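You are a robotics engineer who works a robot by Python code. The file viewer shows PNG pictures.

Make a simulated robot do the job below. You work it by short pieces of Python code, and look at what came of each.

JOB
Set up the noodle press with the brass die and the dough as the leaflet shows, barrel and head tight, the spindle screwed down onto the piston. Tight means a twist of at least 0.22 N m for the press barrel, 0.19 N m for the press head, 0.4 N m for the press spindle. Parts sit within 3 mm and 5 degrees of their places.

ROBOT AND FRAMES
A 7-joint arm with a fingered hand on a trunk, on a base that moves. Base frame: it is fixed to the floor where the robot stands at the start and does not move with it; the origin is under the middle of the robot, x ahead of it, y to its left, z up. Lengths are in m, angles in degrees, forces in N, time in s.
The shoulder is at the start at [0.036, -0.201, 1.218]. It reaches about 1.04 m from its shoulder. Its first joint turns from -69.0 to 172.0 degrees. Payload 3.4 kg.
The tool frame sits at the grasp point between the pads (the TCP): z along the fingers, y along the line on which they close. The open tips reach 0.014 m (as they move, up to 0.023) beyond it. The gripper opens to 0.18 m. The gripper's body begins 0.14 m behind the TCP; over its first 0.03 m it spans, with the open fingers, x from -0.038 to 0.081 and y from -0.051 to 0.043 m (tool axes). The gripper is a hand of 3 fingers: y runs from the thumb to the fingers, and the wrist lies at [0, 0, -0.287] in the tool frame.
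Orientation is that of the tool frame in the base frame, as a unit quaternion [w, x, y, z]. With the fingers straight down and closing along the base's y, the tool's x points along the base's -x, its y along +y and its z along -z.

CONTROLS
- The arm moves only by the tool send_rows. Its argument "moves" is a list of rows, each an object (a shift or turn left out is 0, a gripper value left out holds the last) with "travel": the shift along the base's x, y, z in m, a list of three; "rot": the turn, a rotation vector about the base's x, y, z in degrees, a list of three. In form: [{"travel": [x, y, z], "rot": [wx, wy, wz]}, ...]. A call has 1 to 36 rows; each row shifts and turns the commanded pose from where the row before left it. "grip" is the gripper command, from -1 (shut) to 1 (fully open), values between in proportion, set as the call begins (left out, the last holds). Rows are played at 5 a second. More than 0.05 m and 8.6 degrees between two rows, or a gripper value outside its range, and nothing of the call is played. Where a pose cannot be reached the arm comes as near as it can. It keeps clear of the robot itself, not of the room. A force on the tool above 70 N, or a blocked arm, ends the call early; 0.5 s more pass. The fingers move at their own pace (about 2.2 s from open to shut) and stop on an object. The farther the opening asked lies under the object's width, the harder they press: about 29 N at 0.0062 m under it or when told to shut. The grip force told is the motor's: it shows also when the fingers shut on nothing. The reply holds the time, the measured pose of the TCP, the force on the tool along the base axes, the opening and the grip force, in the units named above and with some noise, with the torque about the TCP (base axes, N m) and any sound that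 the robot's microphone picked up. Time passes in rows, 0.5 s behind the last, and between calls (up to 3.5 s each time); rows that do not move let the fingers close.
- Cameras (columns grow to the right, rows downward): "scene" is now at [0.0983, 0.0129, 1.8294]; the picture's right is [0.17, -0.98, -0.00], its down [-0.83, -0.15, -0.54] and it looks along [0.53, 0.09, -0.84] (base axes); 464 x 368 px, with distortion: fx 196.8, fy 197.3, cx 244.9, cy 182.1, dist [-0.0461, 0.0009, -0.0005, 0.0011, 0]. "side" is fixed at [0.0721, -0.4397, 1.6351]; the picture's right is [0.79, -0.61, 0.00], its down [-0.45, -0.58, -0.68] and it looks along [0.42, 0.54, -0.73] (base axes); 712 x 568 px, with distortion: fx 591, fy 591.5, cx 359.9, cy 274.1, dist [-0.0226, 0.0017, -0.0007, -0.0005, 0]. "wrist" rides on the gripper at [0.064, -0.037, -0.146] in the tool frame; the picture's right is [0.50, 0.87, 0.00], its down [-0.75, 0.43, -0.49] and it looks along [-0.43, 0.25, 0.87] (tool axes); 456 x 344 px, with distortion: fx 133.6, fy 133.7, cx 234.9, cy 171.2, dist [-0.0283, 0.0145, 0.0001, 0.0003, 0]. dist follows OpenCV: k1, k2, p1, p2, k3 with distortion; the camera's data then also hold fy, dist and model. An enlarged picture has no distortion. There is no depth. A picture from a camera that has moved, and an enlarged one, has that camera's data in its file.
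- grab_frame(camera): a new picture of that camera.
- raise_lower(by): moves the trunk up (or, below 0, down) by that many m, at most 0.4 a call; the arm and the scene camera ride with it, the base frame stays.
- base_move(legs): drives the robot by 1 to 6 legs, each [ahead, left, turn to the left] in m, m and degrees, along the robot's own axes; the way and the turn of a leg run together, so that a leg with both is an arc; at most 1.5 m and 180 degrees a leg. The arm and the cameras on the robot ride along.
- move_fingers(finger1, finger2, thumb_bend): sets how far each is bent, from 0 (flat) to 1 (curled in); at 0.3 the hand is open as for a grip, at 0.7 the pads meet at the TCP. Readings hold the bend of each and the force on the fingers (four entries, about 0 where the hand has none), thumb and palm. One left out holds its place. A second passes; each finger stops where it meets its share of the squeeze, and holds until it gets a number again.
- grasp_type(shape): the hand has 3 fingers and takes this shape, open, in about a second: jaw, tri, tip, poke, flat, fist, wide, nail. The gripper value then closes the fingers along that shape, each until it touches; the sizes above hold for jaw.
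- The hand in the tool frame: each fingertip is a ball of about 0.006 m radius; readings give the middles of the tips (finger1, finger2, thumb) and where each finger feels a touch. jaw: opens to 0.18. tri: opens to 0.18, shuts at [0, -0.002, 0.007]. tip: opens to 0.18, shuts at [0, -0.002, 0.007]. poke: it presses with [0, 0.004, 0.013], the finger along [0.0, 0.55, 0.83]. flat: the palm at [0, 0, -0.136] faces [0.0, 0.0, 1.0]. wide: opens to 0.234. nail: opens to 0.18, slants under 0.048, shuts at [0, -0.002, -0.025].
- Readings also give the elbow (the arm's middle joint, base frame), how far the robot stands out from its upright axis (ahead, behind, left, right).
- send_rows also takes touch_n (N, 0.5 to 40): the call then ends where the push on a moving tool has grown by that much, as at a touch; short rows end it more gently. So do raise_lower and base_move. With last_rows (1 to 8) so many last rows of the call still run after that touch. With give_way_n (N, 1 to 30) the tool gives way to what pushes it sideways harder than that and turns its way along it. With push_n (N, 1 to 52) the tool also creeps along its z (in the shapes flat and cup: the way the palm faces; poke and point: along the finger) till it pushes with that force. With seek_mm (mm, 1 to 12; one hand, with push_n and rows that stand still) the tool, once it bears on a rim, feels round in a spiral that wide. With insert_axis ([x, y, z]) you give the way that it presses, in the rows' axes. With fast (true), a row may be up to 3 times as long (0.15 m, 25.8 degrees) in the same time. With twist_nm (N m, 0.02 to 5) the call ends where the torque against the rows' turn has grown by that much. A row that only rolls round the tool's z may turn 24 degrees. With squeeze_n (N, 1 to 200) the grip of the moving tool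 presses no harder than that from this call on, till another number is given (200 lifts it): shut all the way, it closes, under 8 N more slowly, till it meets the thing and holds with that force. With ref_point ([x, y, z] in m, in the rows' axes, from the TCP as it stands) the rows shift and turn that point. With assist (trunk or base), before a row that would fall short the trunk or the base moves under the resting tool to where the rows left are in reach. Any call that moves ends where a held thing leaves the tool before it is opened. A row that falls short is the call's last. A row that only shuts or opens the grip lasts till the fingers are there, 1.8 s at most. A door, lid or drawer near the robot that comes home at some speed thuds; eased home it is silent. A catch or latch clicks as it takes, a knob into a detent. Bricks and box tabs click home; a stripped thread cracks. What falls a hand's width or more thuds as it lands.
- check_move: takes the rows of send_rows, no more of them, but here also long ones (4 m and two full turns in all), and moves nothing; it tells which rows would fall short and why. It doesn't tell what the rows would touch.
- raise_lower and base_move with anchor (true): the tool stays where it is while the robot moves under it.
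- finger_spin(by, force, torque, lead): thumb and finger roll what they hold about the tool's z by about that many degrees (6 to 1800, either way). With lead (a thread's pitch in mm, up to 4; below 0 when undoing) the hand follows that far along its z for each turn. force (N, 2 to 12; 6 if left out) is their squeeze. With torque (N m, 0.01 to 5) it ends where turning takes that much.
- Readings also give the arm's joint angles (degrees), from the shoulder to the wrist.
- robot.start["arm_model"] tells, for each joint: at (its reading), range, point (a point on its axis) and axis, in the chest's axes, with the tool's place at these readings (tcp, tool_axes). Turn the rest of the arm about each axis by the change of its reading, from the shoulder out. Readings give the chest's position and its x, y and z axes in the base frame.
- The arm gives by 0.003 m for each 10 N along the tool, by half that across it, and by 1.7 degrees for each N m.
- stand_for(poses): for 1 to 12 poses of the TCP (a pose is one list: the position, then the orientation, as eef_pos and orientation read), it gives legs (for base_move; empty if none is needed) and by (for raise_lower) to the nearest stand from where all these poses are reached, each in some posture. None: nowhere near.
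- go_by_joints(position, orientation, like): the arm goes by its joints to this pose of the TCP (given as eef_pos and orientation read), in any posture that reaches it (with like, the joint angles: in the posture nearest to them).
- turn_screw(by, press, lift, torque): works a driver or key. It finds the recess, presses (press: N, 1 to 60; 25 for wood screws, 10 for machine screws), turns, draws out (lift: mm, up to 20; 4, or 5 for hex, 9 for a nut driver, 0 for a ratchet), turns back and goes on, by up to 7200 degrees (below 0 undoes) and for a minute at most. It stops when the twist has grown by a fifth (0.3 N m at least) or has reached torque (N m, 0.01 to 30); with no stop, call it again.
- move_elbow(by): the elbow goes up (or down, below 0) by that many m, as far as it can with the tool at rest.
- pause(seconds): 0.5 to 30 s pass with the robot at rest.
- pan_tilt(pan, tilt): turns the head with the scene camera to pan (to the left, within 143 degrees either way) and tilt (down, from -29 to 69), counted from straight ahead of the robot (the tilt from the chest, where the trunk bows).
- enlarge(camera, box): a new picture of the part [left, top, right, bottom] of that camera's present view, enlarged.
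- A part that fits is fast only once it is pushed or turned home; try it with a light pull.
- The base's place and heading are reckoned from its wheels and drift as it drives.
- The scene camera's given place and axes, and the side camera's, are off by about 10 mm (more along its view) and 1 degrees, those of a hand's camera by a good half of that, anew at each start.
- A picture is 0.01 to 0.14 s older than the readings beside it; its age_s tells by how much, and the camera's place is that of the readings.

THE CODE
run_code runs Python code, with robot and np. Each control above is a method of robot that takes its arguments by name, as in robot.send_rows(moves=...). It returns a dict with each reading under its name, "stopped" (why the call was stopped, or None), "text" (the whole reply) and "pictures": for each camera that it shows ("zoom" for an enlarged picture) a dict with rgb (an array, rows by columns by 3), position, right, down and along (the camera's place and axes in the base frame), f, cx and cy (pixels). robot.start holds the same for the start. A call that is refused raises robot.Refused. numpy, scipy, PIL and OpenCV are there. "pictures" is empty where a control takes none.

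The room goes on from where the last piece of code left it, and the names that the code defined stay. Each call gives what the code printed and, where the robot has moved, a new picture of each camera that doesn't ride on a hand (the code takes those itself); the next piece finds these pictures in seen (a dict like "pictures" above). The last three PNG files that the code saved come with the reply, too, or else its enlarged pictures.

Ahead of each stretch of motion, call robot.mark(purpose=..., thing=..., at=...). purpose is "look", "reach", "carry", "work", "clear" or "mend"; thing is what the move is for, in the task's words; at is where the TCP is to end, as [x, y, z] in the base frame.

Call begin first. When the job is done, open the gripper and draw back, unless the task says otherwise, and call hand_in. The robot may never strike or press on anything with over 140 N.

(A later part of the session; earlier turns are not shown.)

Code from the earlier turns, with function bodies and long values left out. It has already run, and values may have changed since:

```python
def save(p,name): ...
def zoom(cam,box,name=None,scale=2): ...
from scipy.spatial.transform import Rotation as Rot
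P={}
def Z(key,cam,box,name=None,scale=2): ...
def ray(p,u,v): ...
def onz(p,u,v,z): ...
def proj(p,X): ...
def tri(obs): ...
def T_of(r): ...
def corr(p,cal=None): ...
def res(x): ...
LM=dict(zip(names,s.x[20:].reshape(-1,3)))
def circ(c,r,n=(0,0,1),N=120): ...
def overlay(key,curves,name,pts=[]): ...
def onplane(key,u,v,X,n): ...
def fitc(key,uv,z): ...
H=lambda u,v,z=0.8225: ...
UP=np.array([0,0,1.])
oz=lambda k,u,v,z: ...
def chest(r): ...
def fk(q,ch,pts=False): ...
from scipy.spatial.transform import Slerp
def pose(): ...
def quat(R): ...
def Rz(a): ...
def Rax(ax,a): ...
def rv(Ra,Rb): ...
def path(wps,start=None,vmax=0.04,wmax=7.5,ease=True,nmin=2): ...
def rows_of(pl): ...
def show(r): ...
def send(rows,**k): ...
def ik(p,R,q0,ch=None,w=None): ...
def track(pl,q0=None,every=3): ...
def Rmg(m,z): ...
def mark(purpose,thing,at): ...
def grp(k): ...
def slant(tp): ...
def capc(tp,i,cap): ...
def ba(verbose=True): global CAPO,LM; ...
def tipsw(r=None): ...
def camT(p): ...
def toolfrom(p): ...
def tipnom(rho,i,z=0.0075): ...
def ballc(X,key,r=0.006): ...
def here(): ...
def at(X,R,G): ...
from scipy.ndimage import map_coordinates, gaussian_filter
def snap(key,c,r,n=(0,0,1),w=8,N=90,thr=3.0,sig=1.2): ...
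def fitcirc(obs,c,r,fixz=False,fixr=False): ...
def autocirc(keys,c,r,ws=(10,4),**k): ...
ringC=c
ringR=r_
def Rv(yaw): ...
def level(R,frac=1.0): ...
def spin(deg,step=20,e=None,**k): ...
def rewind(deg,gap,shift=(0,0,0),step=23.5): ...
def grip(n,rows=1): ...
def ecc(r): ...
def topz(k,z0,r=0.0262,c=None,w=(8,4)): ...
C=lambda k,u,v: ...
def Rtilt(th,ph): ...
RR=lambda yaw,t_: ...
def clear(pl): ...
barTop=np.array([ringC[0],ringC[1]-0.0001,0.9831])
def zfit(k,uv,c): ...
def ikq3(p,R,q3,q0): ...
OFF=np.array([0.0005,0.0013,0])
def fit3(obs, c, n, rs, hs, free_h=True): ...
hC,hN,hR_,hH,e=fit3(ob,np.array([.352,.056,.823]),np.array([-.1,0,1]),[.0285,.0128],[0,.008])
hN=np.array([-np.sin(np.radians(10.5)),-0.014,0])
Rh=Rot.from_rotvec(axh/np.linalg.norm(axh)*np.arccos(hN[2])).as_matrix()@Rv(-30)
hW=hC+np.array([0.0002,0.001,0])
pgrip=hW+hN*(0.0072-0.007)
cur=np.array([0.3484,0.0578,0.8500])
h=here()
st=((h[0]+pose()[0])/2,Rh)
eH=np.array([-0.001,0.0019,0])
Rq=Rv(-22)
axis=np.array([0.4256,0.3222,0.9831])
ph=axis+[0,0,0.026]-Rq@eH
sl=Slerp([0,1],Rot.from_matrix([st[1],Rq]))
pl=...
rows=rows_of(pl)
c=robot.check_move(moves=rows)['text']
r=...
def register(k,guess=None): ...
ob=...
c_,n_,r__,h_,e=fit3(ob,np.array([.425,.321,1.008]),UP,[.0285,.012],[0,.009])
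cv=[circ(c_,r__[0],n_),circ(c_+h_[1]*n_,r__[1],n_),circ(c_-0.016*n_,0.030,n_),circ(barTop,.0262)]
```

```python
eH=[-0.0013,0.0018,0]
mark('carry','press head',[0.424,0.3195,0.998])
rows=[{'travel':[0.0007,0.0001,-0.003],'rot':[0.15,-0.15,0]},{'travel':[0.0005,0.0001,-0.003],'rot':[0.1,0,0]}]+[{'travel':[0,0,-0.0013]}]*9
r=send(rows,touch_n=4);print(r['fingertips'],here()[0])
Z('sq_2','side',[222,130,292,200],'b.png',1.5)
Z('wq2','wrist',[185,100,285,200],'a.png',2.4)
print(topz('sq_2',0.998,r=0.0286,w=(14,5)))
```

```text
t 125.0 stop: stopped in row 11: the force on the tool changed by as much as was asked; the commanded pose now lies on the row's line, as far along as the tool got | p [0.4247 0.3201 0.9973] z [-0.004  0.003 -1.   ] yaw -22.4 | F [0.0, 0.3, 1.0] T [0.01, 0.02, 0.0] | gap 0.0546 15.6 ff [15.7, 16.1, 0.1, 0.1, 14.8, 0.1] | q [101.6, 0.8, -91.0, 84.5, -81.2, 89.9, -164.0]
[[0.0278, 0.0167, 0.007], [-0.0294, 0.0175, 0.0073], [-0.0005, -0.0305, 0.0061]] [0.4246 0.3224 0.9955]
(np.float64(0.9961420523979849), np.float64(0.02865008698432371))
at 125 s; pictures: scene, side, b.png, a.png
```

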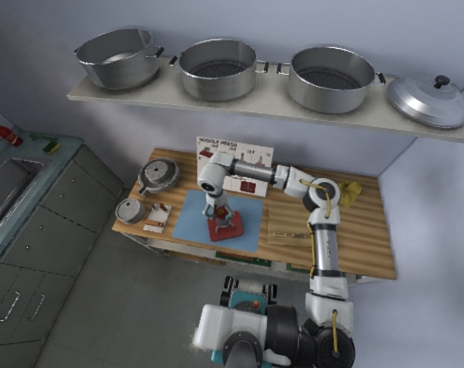

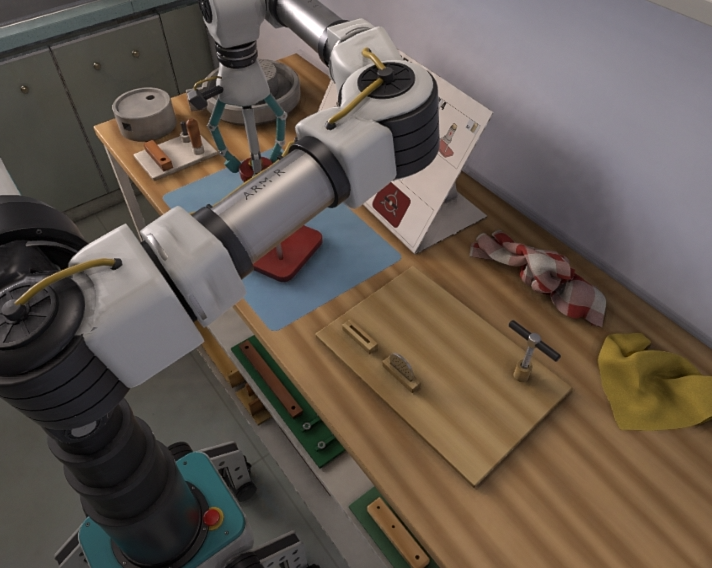

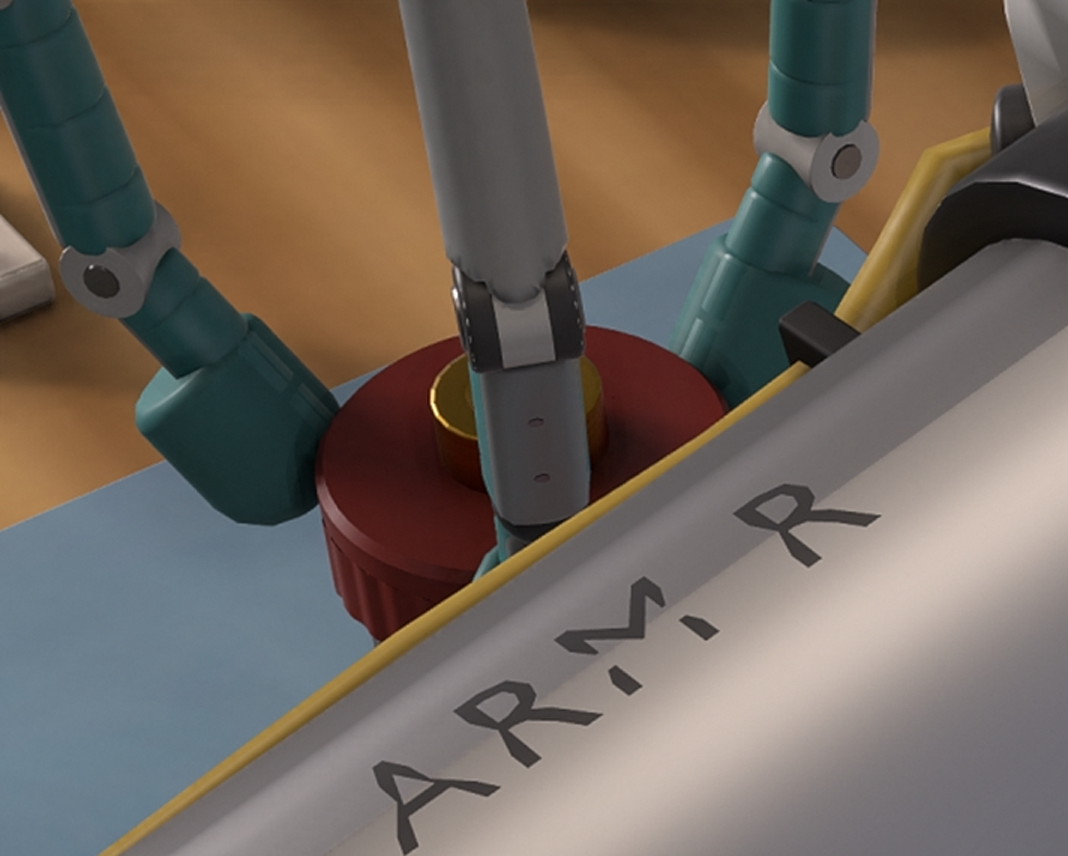

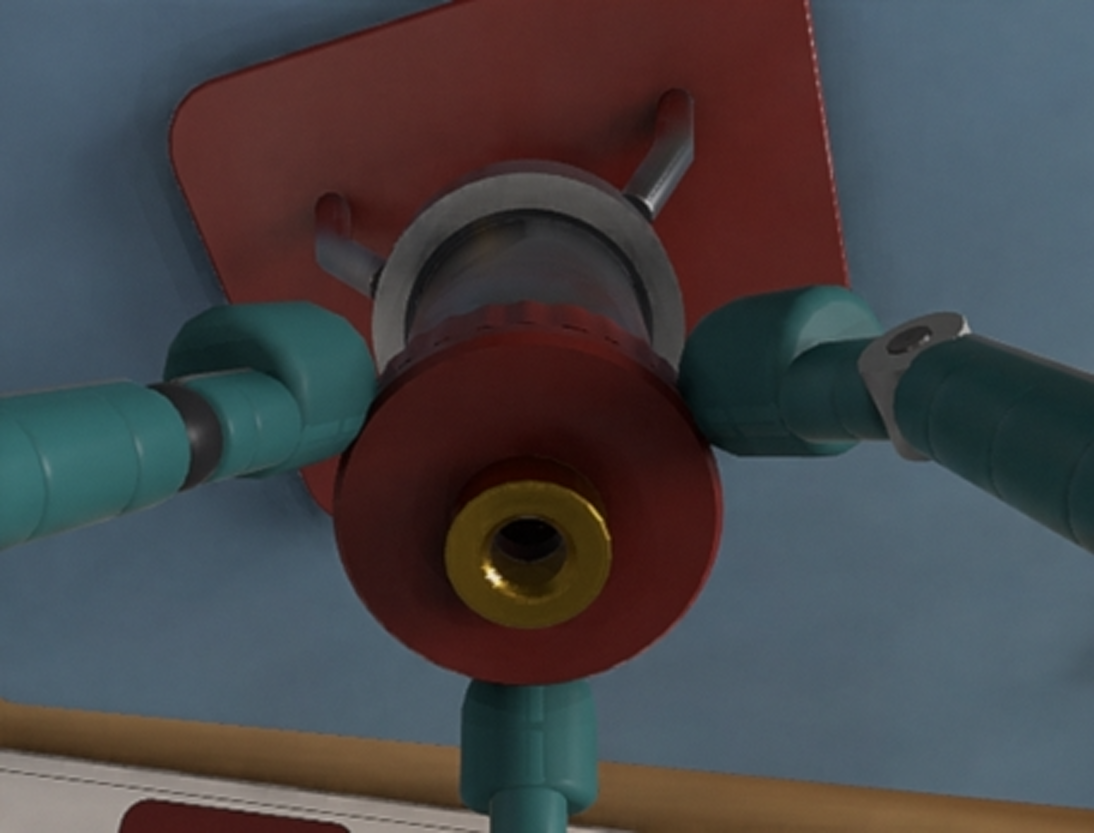

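```python
mark('work','press head',[0.4256,0.3222,0.989])
rows=[{'rot':[0,0,-10]},{'rot':[0,0,-15]}]+[{'rot':[0,0,-20]}]*14+[{'rot':[0,0,-14]},{'rot':[0,0,-8]}]
r=send(rows,ref_point=[float(x) for x in pose()[1]@np.array(eH)],push_n=3,twist_nm=0.18)
print(r['fingertips'],[l for l in r['text'].split('\n') if 'sound' in l or 'heard' in l])
Z('sq_3','side',[222,130,292,200],None,1.5)
Z('wq3','wrist',[185,100,285,200],None,2.4);print(register('wq3'))
a=topz('wq3',0.9935,r=0.0287,w=(12,4));print(a,topz('sq_3',0.9935,r=0.0286,w=(14,5)))
overlay('wq3',[circ([*ringC[:2],a[0]],a[1]),circ([*ringC[:2],a[0]+.0094],.0121)],'a.png')
```

```text
t 129.2 stop: None | p [0.4248 0.321  0.9945] z [-0.004 -0.    -1.   ] yaw 10.7 | F [0.0, 0.6, 2.0] T [-0.01, 0.02, 0.06] | gap 0.0544 15.6 ff [15.5, 16.8, 0.1, 0.0, 14.6, 0.1] | q [117.5, -1.4, -110.6, 85.5, -62.4, 73.0, 157.4]
[[0.0278, 0.0167, 0.007], [-0.0294, 0.0175, 0.0073], [-0.0003, -0.0324, 0.0067]] []
(array([-0.0009, -0.0017,  0.    ]), 0.06255673711529075)
Traceback (most recent call last):
  File "code81", line 8, in <module>
    a=topz('wq3',0.9935,r=0.0287,w=(12,4));print(a,topz('sq_3',0.9935,r=0.0286,w=(14,5)))
                                                   ~~~~^^^^^^^^^^^^^^^^^^^^^^^^^^^^^^^^^
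  File "code42", line 8, in topz
    d=np.c_[(uv[:,0]-q['cx'])/q['f'],(uv[:,1]-q['cy'])/q['f'],np.ones(len(uv))]@M.T
             ~~^^^^^
IndexError: too many indices for array: array is 1-dimensional, but 2 were indexed
at 129 s; pictures: scene, side, 283_zoom.png, 284_zoom.png
```

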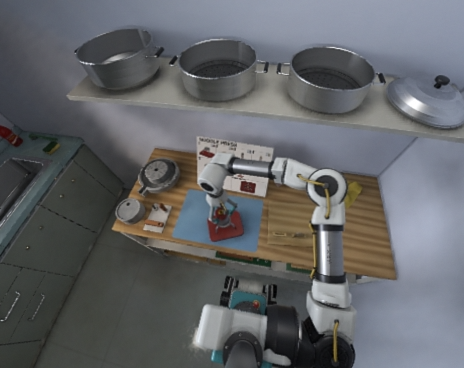

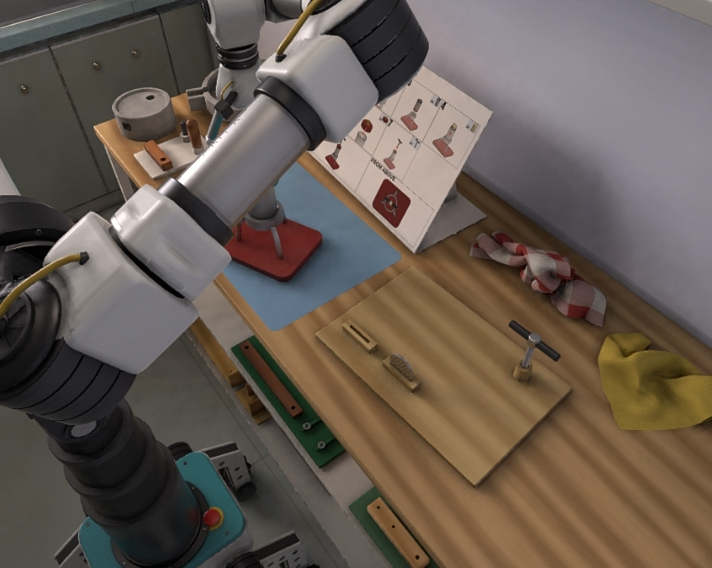

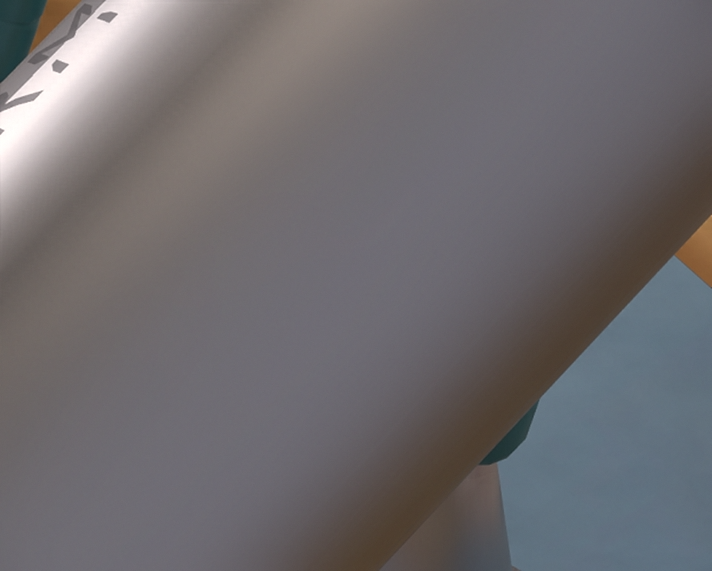

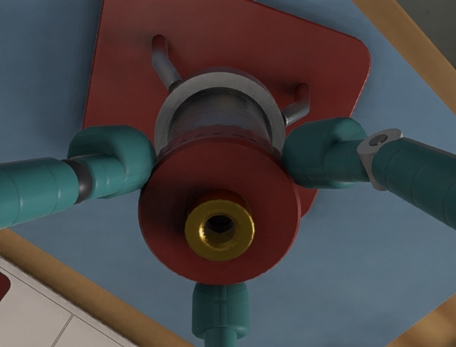

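```python
def rewind2(deg,gap,e,step=23.5):
    n=int(np.ceil(abs(deg)/step));rows=[{}]+[{'rot':[0,0,deg/n]} for _ in range(n)]
    return send(rows,grip=gap/0.09-1,ref_point=[float(x) for x in pose()[1]@np.array(e)])
def headz(tag,z0):
    Z('s'+tag,'side',[222,130,292,200],'b.png',1.5)
    Z('w'+tag,'wrist',[185,100,285,200],None,2.4);register('w'+tag)
    out=[]
    for k in ['w'+tag,'s'+tag]:
        try: out.append(topz(k,z0,r=0.0287,w=(12,4)))
        except Exception as ex: out.append(None)
    print(out);return out
mark('work','press head',[0.4256,0.3222,0.989])
rewind2(327,0.076,eH)
r=grip(16);e=ecc(r);print(e)
headz('q4',0.9935)
```

```text
t 133.7 stop: None | p [0.4231 0.3213 0.9942] z [-0.005  0.005 -1.   ] yaw -21.9 | F [-0.3, -1.1, 1.1] T [0.02, 0.01, 0.01] | gap 0.0764 0.1 ff [0.0, 0.1, 0.0, 0.0, 0.0, 0.1] | q [99.2, 0.9, -88.8, 84.5, -83.6, 91.7, -164.3]
t 135.3 stop: None | p [0.423  0.3211 0.9937] z [-0.003  0.005 -1.   ] yaw -22.1 | F [0.0, -1.3, 0.3] T [0.03, -0.01, 0.01] | gap 0.0556 15.7 ff [13.5, 14.9, 0.0, 0.0, 15.2, 0.0] | q [99.2, 0.9, -88.9, 84.5, -83.6, 91.7, -164.1]
[[0.0278, 0.0161, 0.0068], [-0.03, 0.0183, 0.0073], [0.0004, -0.0319, 0.0052]]
[-0.0017  0.0012  0.    ]
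[(np.float64(0.9926750372515664), np.float64(0.02848867996189513)), (np.float64(0.9933966107261022), np.float64(0.02869773366916609))]
at 135 s; pictures: scene, side, b.png
```

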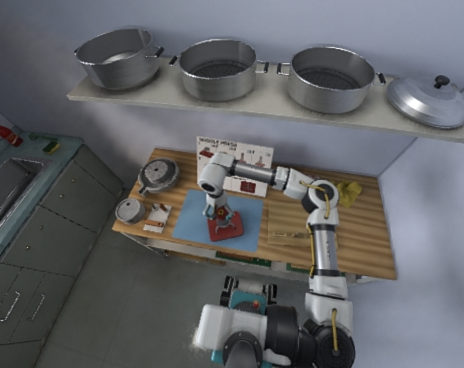

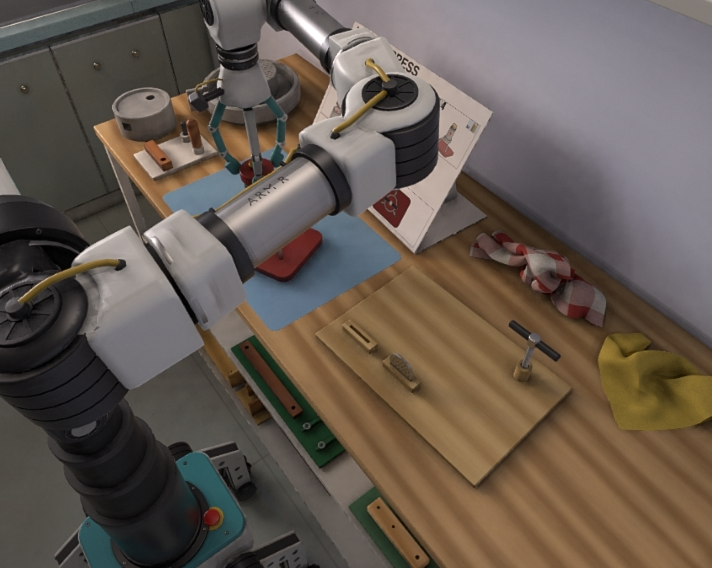

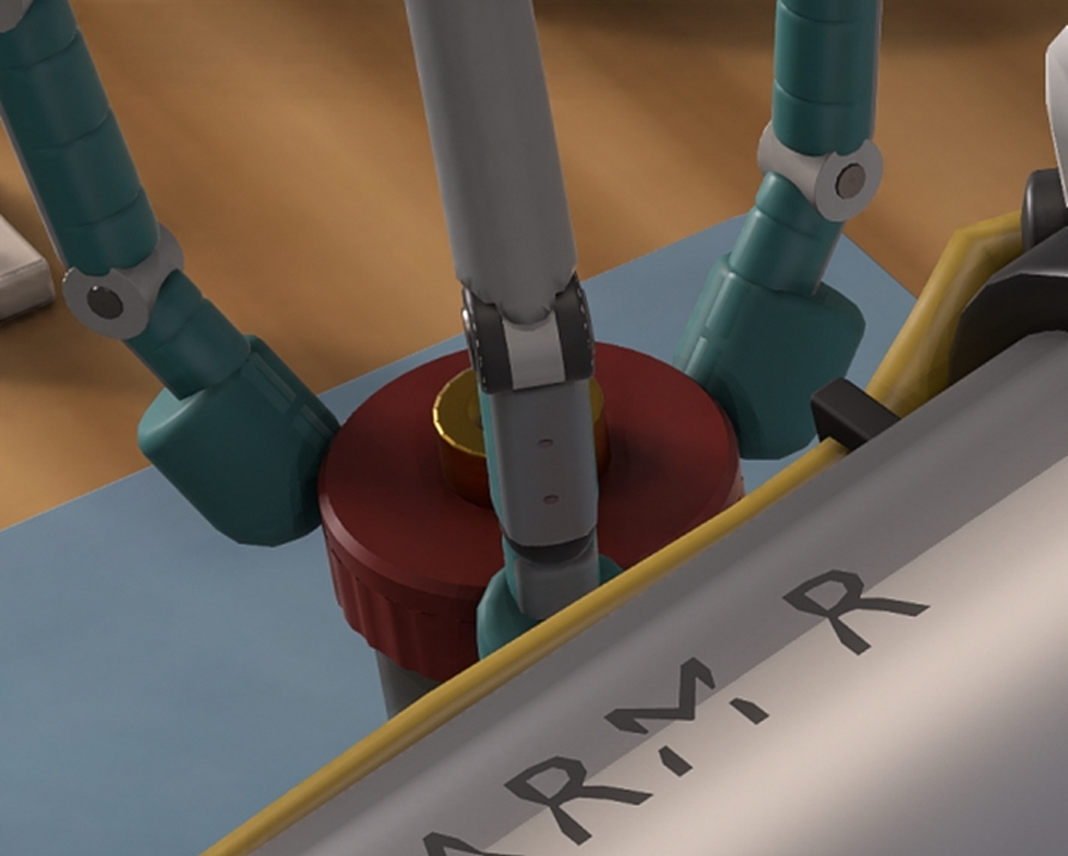

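```python
eH=[-0.0015,0.0014,0]
rows=[{'rot':[0,0,-12]}]+[{'rot':[0,0,-18]}]*9+[{'rot':[0,0,-12]}]*4+[{'rot':[0,0,-8.75]}]*12
r=send(rows,ref_point=[float(x) for x in pose()[1]@np.array(eH)],push_n=3,twist_nm=0.26)
print(r['fingertips'],[l for l in r['text'].split('\n') if 'sound' in l or 'heard' in l])
if r['stopped'] is None:
    rewind2(327,0.076,eH)
    r=grip(16);e=ecc(r);print(e)
headz('q5',0.9907)
```

```text
t 141.1 stop: None | p [0.4261 0.3198 0.9897] z [-0.007  0.007 -1.   ] yaw 11.2 | F [-0.4, -1.9, 1.8] T [0.0, 0.01, 0.04] | gap 0.0562 16.2 ff [15.1, 15.2, 0.1, 0.0, 15.1, 0.0] | q [110.9, 0.3, -103.4, 85.2, -70.1, 78.6, 159.5]
[[0.0277, 0.0166, 0.0072], [-0.03, 0.0183, 0.0073], [-0.0001, -0.0309, 0.0062]] []
t 145.6 stop: None | p [0.4243 0.3206 0.989 ] z [ 0.     0.002 -1.   ] yaw -21.8 | F [0.3, -0.6, 1.2] T [0.04, 0.03, 0.02] | gap 0.0751 0.2 ff [0.0, 0.0, 0.0, 0.1, 0.0, 0.1] | q [97.7, 0.8, -87.9, 84.6, -85.4, 92.5, -164.1]
t 147.0 stop: None | p [0.4256 0.3202 0.9886] z [ 0.     0.002 -1.   ] yaw -22.0 | F [-0.9, -0.9, -0.3] T [0.03, -0.01, -0.01] | gap 0.0551 16.3 ff [13.8, 13.3, 0.1, 0.1, 15.3, 0.0] | q [97.7, 0.8, -87.9, 84.7, -85.4, 92.5, -163.9]
[[0.0296, 0.0164, 0.0071], [-0.0296, 0.0173, 0.0063], [-0.0002, -0.0306, 0.0055]]
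[-0.0002  0.0023  0.    ]
[(np.float64(0.9896944419241241), np.float64(0.02846784831138262)), (np.float64(0.9908115494435721), np.float64(0.02857115016877554))]
at 147 s; pictures: scene, side, b.png
```

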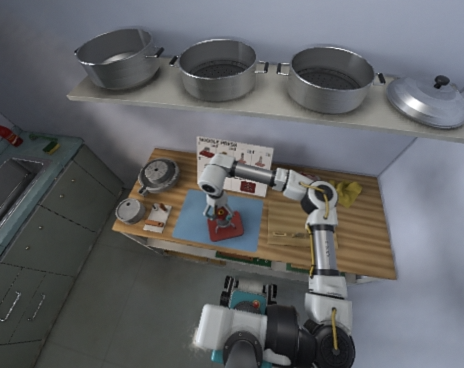

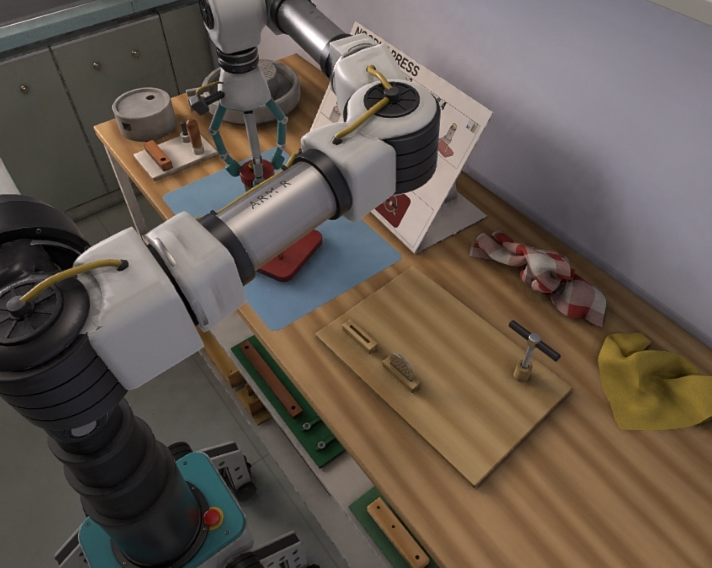

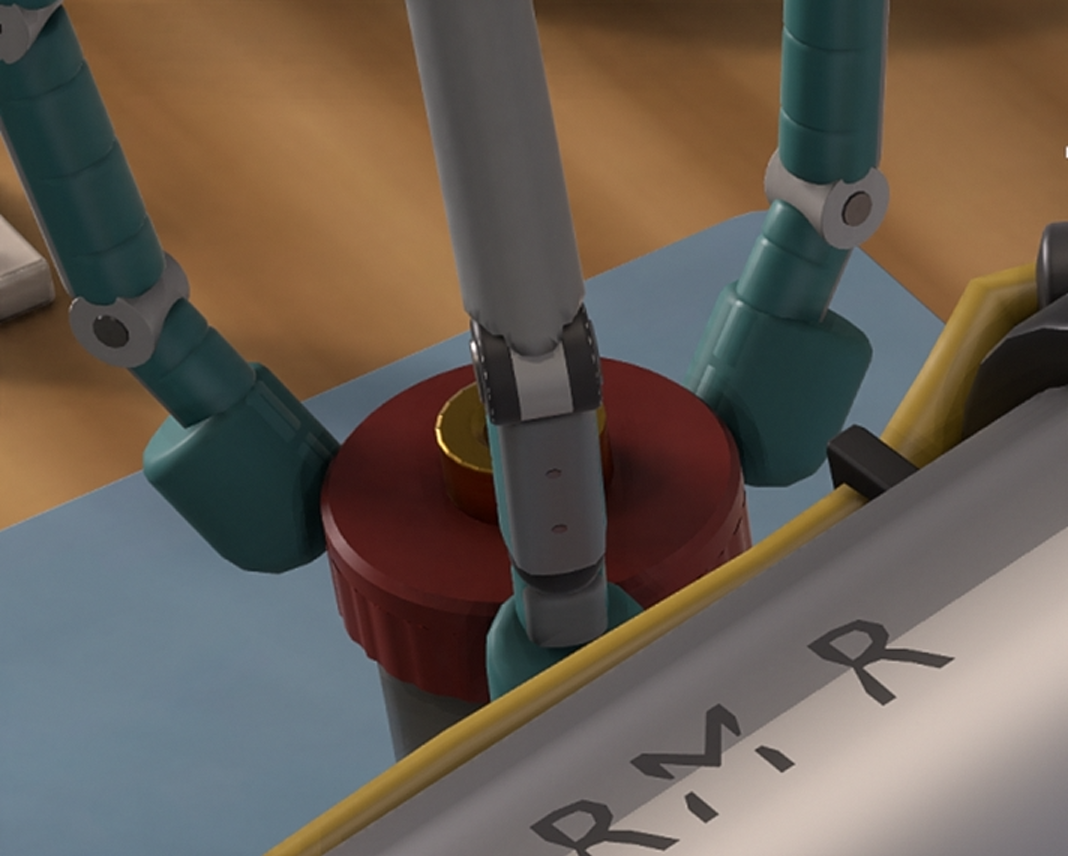

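```python
eH=[-0.0004,0.0019,0]
rows=[{'rot':[0,0,-9]}]*36
r=send(rows,ref_point=[float(x) for x in pose()[1]@np.array(eH)],push_n=3,twist_nm=0.25)
print(r['fingertips'],[l for l in r['text'].split('\n') if 'sound' in l or 'heard' in l])
headz('q6',0.989)
Z('cq_6','scene',[200,198,250,244],'c.png',2)
```

```text
t 153.3 stop: stopped in row 29: the torque grew by the amount asked; the commanded pose is now the measured one | p [0.4291 0.3204 0.9859] z [-0.007  0.001 -1.   ] yaw -268.9 | F [0.4, -2.8, -0.7] T [0.0, 0.05, 0.12] | gap 0.0551 16.1 ff [14.3, 15.8, 0.0, 0.0, 16.4, 0.0] | q [103.0, 0.7, -94.7, 84.0, -79.1, 86.6, 81.5]
[[0.0279, 0.0169, 0.0056], [-0.0309, 0.0168, 0.0066], [-0.0002, -0.0306, 0.0055]] []
[(np.float64(0.986772560290576), np.float64(0.029734222979191684)), (np.float64(0.9886562545676626), np.float64(0.0286771022896834))]
at 153 s; pictures: scene, side, b.png, c.png
```

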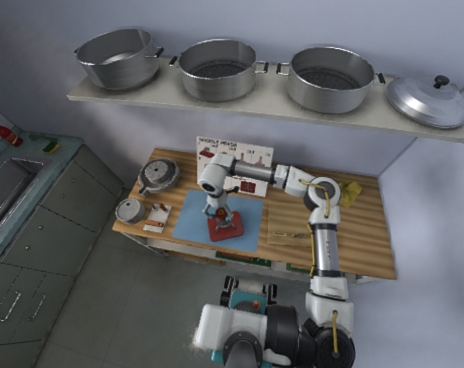

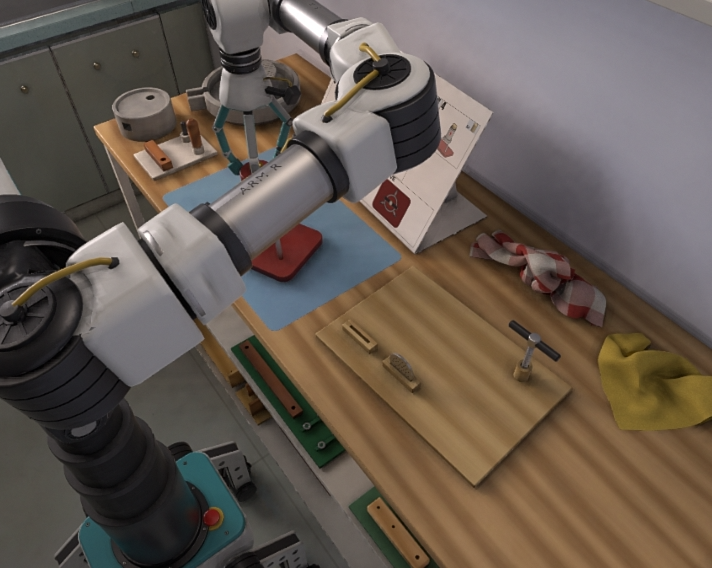

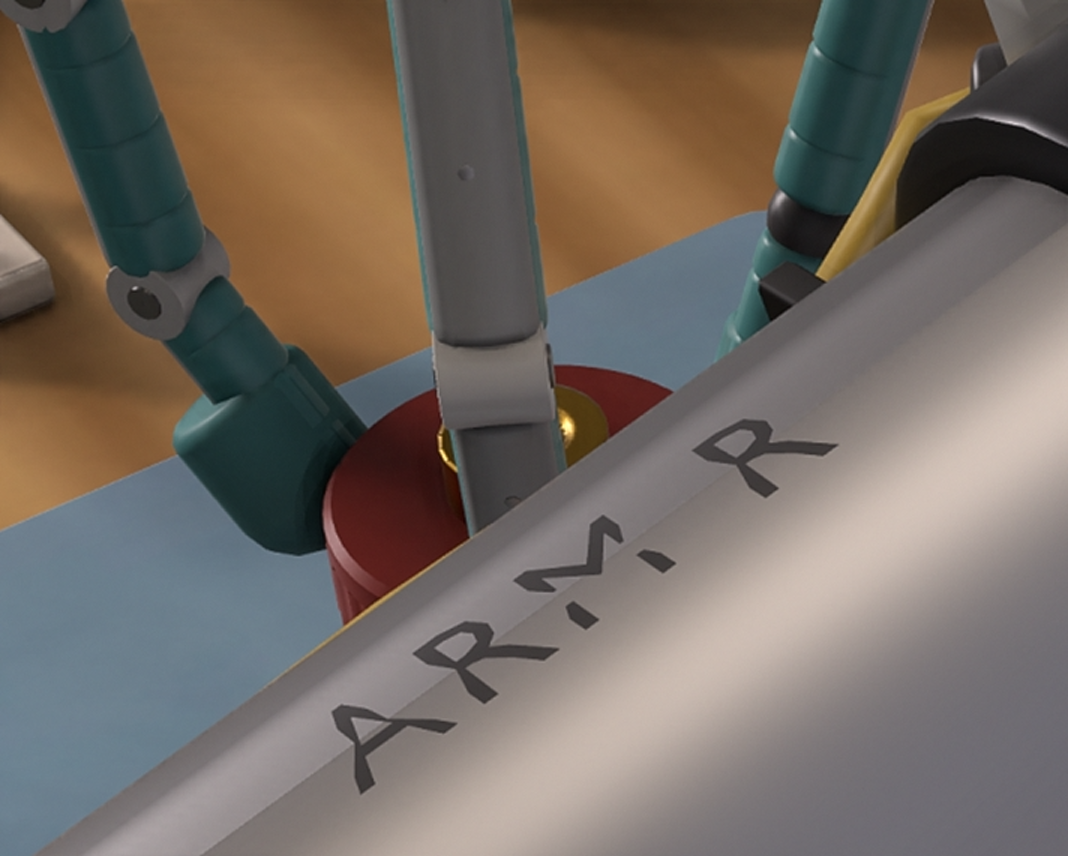

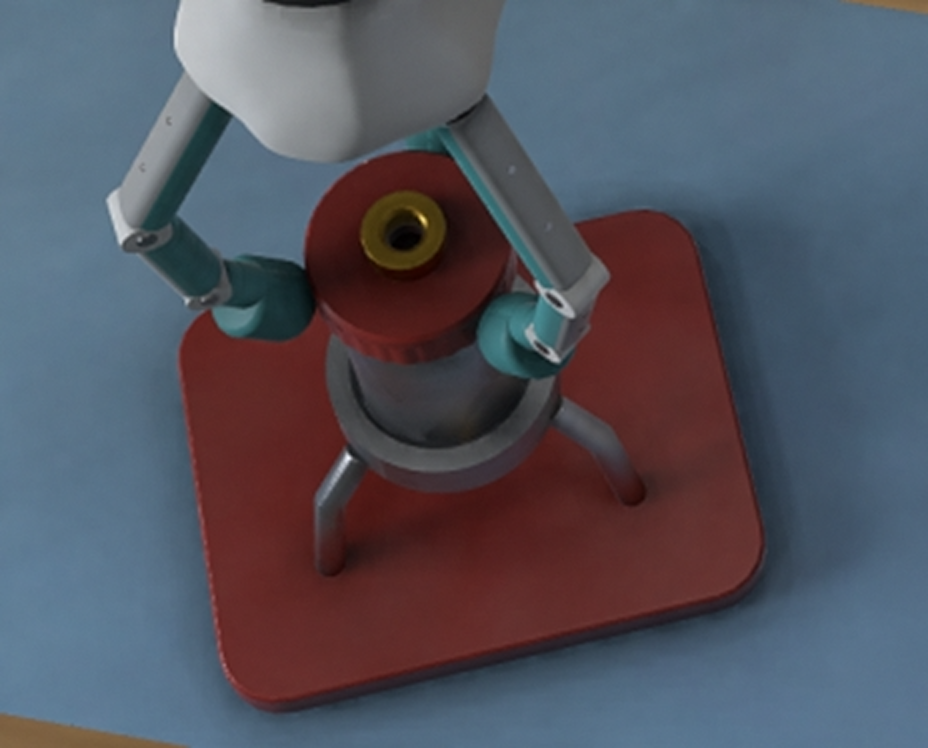

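```python
r=send([{'rot':[0,0,-1.5]}]*14,twist_nm=0.18)
print(r['fingertips'],[l for l in r['text'].split('\n') if 'sound' in l or 'heard' in l])
```

```text
t 154.6 stop: stopped in row 4: the torque grew by the amount asked; the commanded pose is now the measured one | p [0.429  0.3205 0.986 ] z [-0.01   0.004 -1.   ] yaw 88.9 | F [1.4, -2.1, 1.4] T [0.03, -0.02, 0.23] | gap 0.0551 15.8 ff [14.6, 15.1, 0.0, 0.1, 16.1, 0.0] | q [103.0, 0.8, -94.7, 84.0, -79.0, 86.5, 83.6]
[[0.0286, 0.0164, 0.0065], [-0.0302, 0.0184, 0.0072], [-0.0002, -0.0306, 0.0055]] []
at 155 s; pictures: scene, side
```

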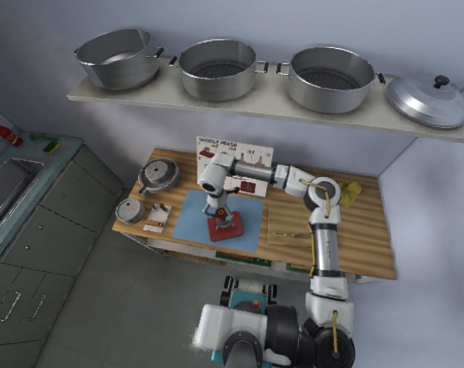

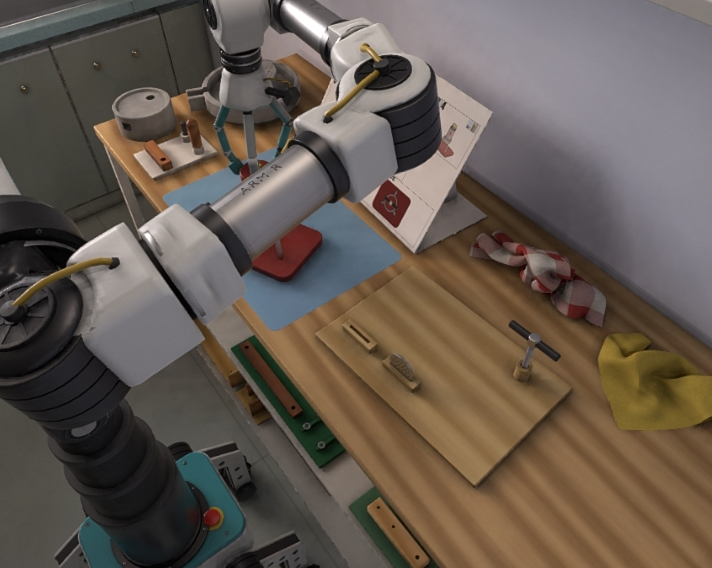

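```python
r=send([{'rot':[0,0,-1.0]}]*8,twist_nm=0.09)
print([l for l in r['text'].split('\n') if 'sound' in l or 'heard' in l])
Z('sr_1','side',[495,310,575,390],'a.png',1.5)
Z('cr_1','scene',[310,196,342,222],'b.png',2)
```

```text
t 155.5 stop: stopped in row 3: the torque grew by the amount asked; the commanded pose is now the measured one | p [0.429  0.3202 0.986 ] z [-0.01   0.007 -1.   ] yaw 88.2 | F [0.3, -1.5, 0.0] T [0.0, -0.03, 0.24] | gap 0.0551 16.4 ff [14.6, 15.9, 0.1, 0.0, 16.1, 0.1] | q [103.0, 1.0, -94.7, 84.2, -78.9, 86.3, 84.3]
[]
at 156 s; pictures: scene, side, a.png, b.png
```

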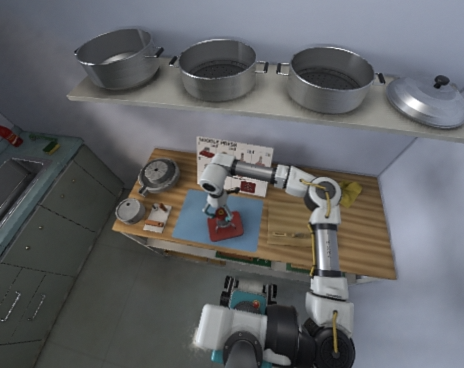

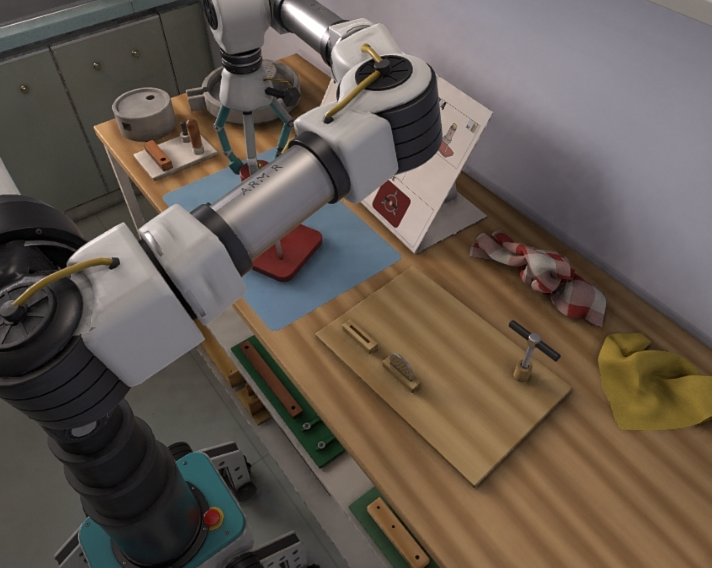

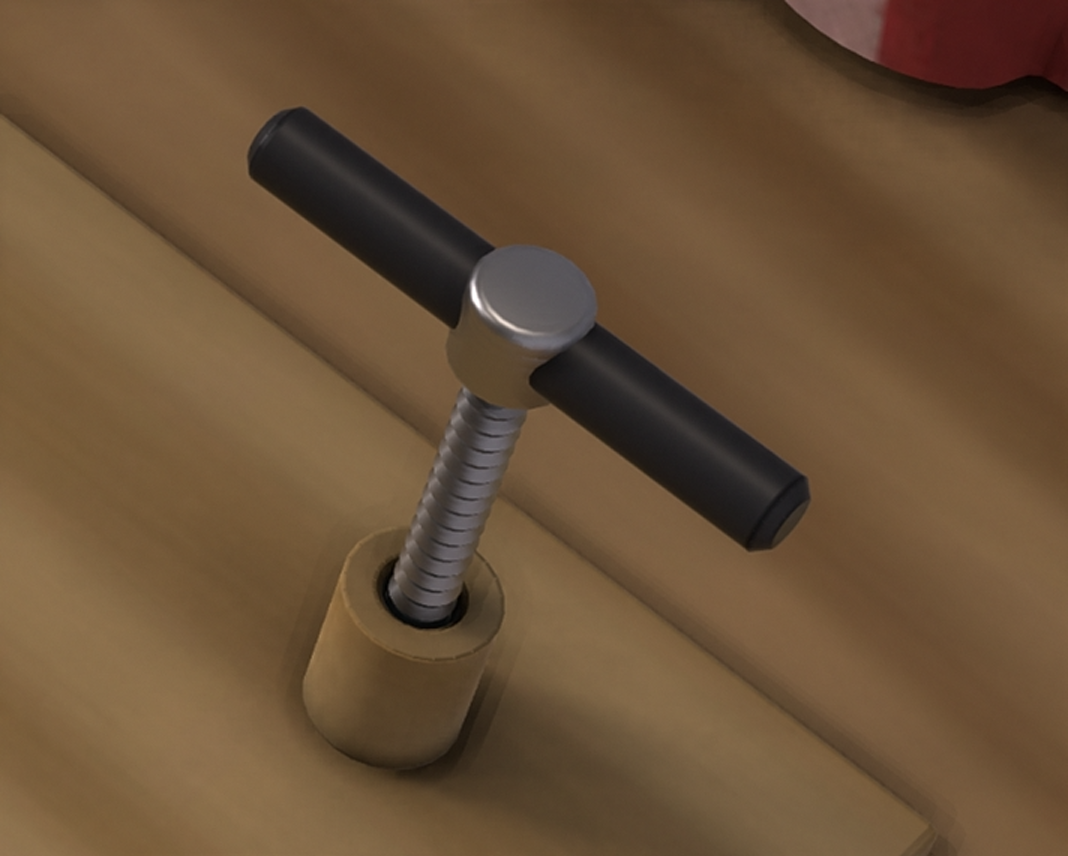

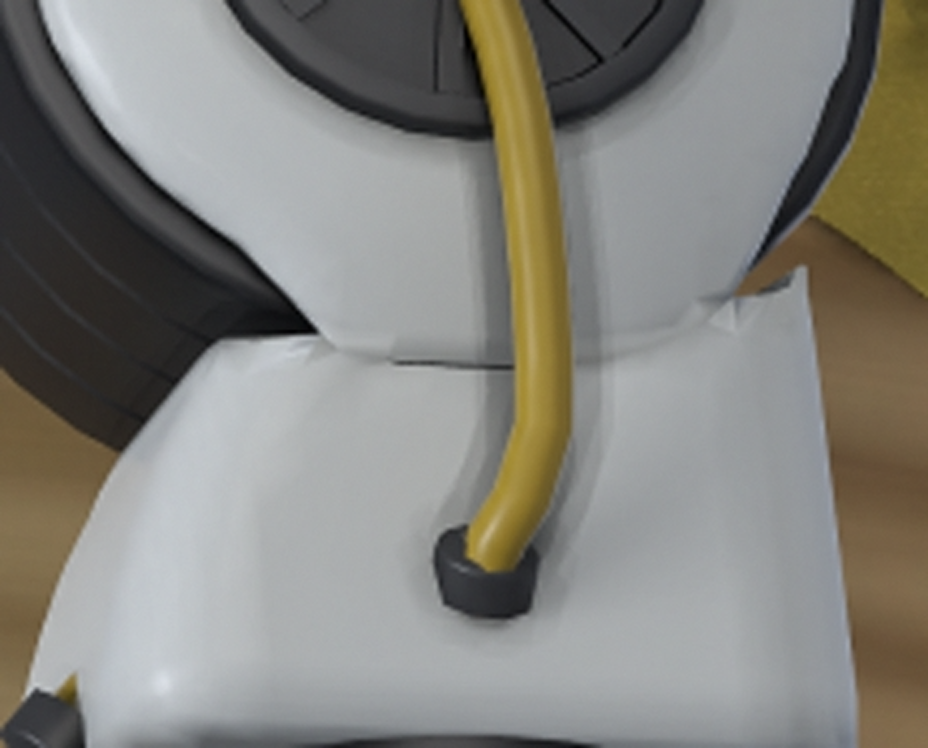

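```python
P['cm_2']['position']=np.array(P['cm_2']['position'])-np.array([0.0002,0.0009,0])
top_,e=tri([C('sr_1',534,294),C('cm_2',324,279),C('w2',138,464)]);print('hub top',top_,e)
so,e=tri([C('sr_1',423,593),C('cm_2',245,372)]);print('socket top',so,e)
e1,e=tri([C('sr_1',268,142),C('cm_2',168,275),C('wb3',784,585)]);print(e1,e)
e2,e=tri([C('sr_1',793,521),C('cm_2',468,298)]);print(e2,e)
print('bar',(e1+e2)/2,np.linalg.norm(e1-e2),np.degrees(np.arctan2(*(e1-e2)[[1,0]])))
print('hub r',fitcirc({'sr_1':np.array([(468,290),(520,244),(596,300),(540,350)])},top_-0.001*UP,.009,fixz=True))
print('socket',fitcirc({'sr_1':np.array([(341,585),(395,527),(504,605),(430,660)])},so,.012,fixz=True),fitcirc({'sr_1':np.array([(376,585),(468,600),(425,630),(397,556)])},so,.007,fixz=True))
q=corr(P['sr_1']);im=q['rgb'].astype(float).mean(2)
dirc=(q['position']-so);dirc[2]=0;dirc/=np.linalg.norm(dirc)
zs=np.linspace(so[2]+.003,0.888,400);pts=np.array([[*(so[:2]+(top_[:2]-so[:2])*(z-so[2])/(top_[2]-so[2])+0.005*dirc[:2]),z] for z in zs])
uv=proj(q,pts);pr=map_coordinates(im,[uv[:,1],uv[:,0]],order=1);pr-=gaussian_filter(pr,15)
ps=np.linspace(.002,.007,500);print('pitch',ps[np.argmax([abs((pr*np.exp(2j*np.pi*zs/p_)).sum()) for p_ in ps])])
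overlay('sr_1',[circ([*top_[:2],z],.005) for z in (0.84,0.86,0.88)]+[circ([*top_[:2],0.897],.009),circ([*so[:2],.8085],.012)],'a.png')
```

```text
hub top [ 0.589  -0.1893  0.9141] [0.0009, 0.0001, 0.0009]
socket top [ 0.5906 -0.1892  0.8392] [0.0005, 0.0005]
[ 0.5861 -0.1447  0.9069] [0.0005, 0.0003, 0.0002]
[ 0.5928 -0.2342  0.9087] [0.0002, 0.0002]
bar [ 0.5894 -0.1895  0.9078] 0.08975976002934223 94.27450432483133
hub r (array([ 0.5904, -0.1887,  0.9131]), np.float64(0.008881647185112503), 0.05484388929501843)
socket (array([ 0.59  , -0.1891,  0.8392]), np.float64(0.011844352641583258), 0.060067950396119896) (array([ 0.5901, -0.1889,  0.8392]), np.float64(0.006743709965467737), 0.02046505332452134)
pitch 0.004114228456913828
at 156 s; pictures: a.png
```

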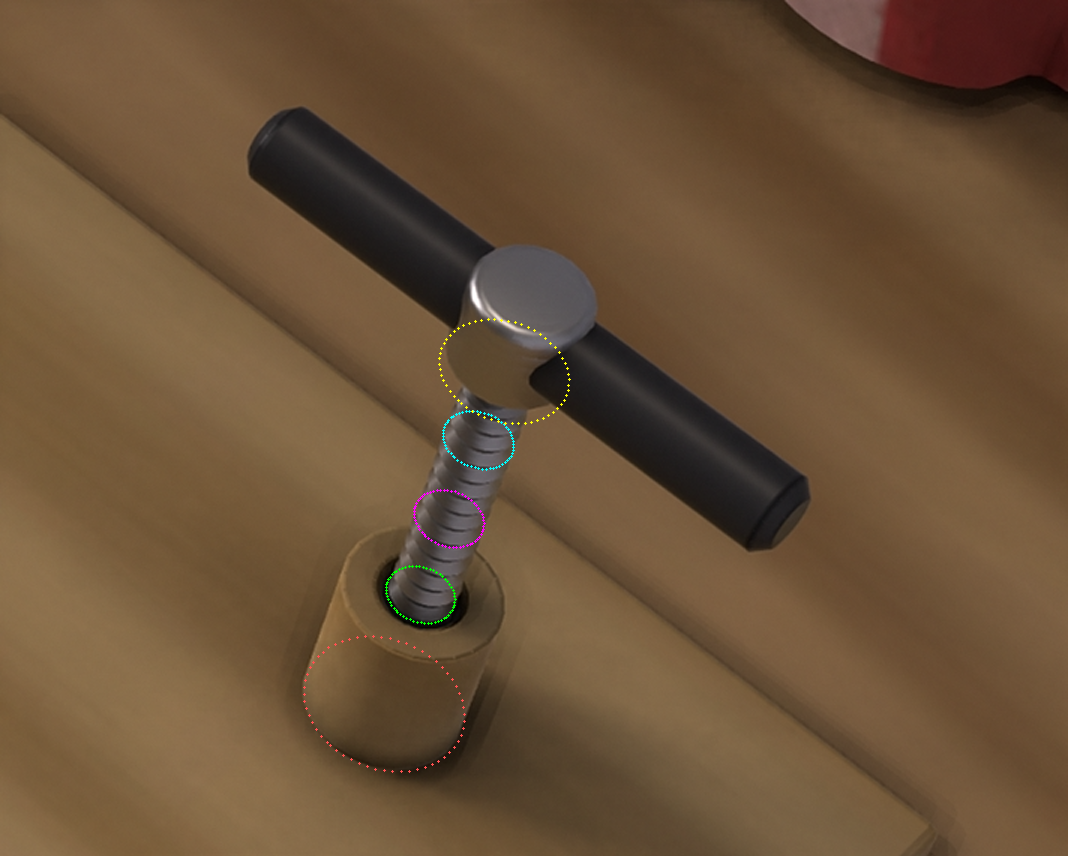

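```python
spW=np.array([0.5904,-0.1880,0.907])
yawS=94.3-180
Rs=Rv(yawS);pS=spW+Rs@np.array([0,0.0027,0])+[0,0,0.0065]
h=here();st=((h[0]+pose()[0])/2,h[1]);y0=88.2-360
pre=pS+[0,0,0.028]
pl=path([(st[0]+[0,-0.004,0.045],Rv(y0+28)),(np.array([.50,.10,1.03]),Rv(y0+95)),(pre+[-0.008,0.03,0.04],Rv(yawS-22)),(pre,Rs)],start=st,vmax=0.04,wmax=8.0)
print(len(pl),clear(pl));q=track(pl,every=4)
rows=rows_of(pl);c=robot.check_move(moves=rows)['text'];print(c)
if 'every row is in reach' in c and clear(pl)>0.05:
    mark('clear','press head',st[0]+[0,0,0.045])
    r=send([{}],grip=0.076/0.09-1)
    mark('reach','press spindle',pS)
    r=send(rows);print(r['elbow'],r['stands out'])
    Z('ws1','wrist',[175,95,295,200],None,2.4)
    tb=np.array([np.cos(np.radians(94.3)),np.sin(np.radians(94.3)),0])
    overlay('ws1',[circ([*spW[:2],.9131],.0089),circ(spW+.045*tb,.0057,tb),circ(spW-.045*tb,.0057,tb),circ([*spW[:2],.8392],.0118)],'a.png',list(tipsw()))
    h=here();print(h[0],pre,level(h[1]))
    Z('ss_2','side',[215,140,325,290],None,1.5)
    print(autocirc(['ss_2'],ringC,ringR,fixz=True,fixr=True),topz('ss_2',0.9887,r=0.0286))
    overlay('ss_2',[circ(ringC,ringR),circ([*ringC[:2],.9887],.0286)],'b.png',[LM['legL'],LM['legR']])
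```

```text
27 0.19512719010970203
0 [103.   1. -95.  84. -79.  86.  84.] elbow [ 0.42 -0.04  1.29] wrist [0.43 0.32 1.27]  
4 [105.   1. -91.  83. -78.  91.  59.] elbow [ 0.41 -0.04  1.31] wrist [0.43 0.32 1.32]  
8 [104.   9. -90.  88. -79.  92.  26.] elbow [ 0.41 -0.09  1.3 ] wrist [0.45 0.26 1.32]  
12 [102.  26. -88.  94. -82.  95. -15.] elbow [ 0.39 -0.2   1.28] wrist [0.49 0.14 1.32]  
16 [100.  40. -88.  93. -84.  97. -61.] elbow [ 0.35 -0.29  1.26] wrist [0.53 0.02 1.31]  
20 [  98.   51.  -88.   86.  -87.   96. -110.] elbow [ 0.3  -0.34  1.25] wrist [ 0.57 -0.11  1.29]  
24 [  94.   55.  -89.   80.  -90.   93. -151.] elbow [ 0.28 -0.36  1.23] wrist [ 0.59 -0.18  1.25]  
26 [  93.   55.  -89.   79.  -90.   91. -161.] elbow [ 0.28 -0.36  1.22] wrist [ 0.59 -0.19  1.23]  
every row is in reach
fingertips at the last pose, as now bent (base frame): [[0.607, -0.159, 0.936], [0.612, -0.217, 0.935], [0.562, -0.19, 0.937]]
t 156.7 stop: None | p [0.4287 0.3208 0.9862] z [-0.01   0.007 -1.   ] yaw 87.7 | F [-1.0, 0.1, 0.1] T [-0.01, 0.02, 0.0] | gap 0.0761 0.0 ff [0.0, 0.0, 0.1, 0.0, 0.0, 0.0] | q [103.0, 1.0, -94.7, 84.2, -78.9, 86.3, 84.7]
t 162.8 stop: None | p [ 0.5934 -0.1891  0.9425] z [-0.006 -0.    -1.   ] yaw -86.3 | F [0.1, -0.3, 0.6] T [-0.02, 0.0, 0.02] | gap 0.0752 0.1 ff [0.1, 0.1, 0.0, 0.0, 0.0, 0.0] | q [93.1, 55.2, -88.5, 79.6, -90.4, 91.9, -159.4]
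[0.2847, -0.3581, 1.2229] [0.664, 0.256, 0.25, 0.574]
[ 0.5927 -0.1866  0.9399] [ 0.5931 -0.1878  0.9415] [0.013226792124018219, -0.23442972217866767, 0.0]
(array([0.4253, 0.3208, 0.8964]), np.float64(0.035979542223987415), 0.08346874849173361) (np.float64(0.9876535373534537), np.float64(0.029928481212057573))
at 163 s; pictures: scene, side, a.png, b.png
```

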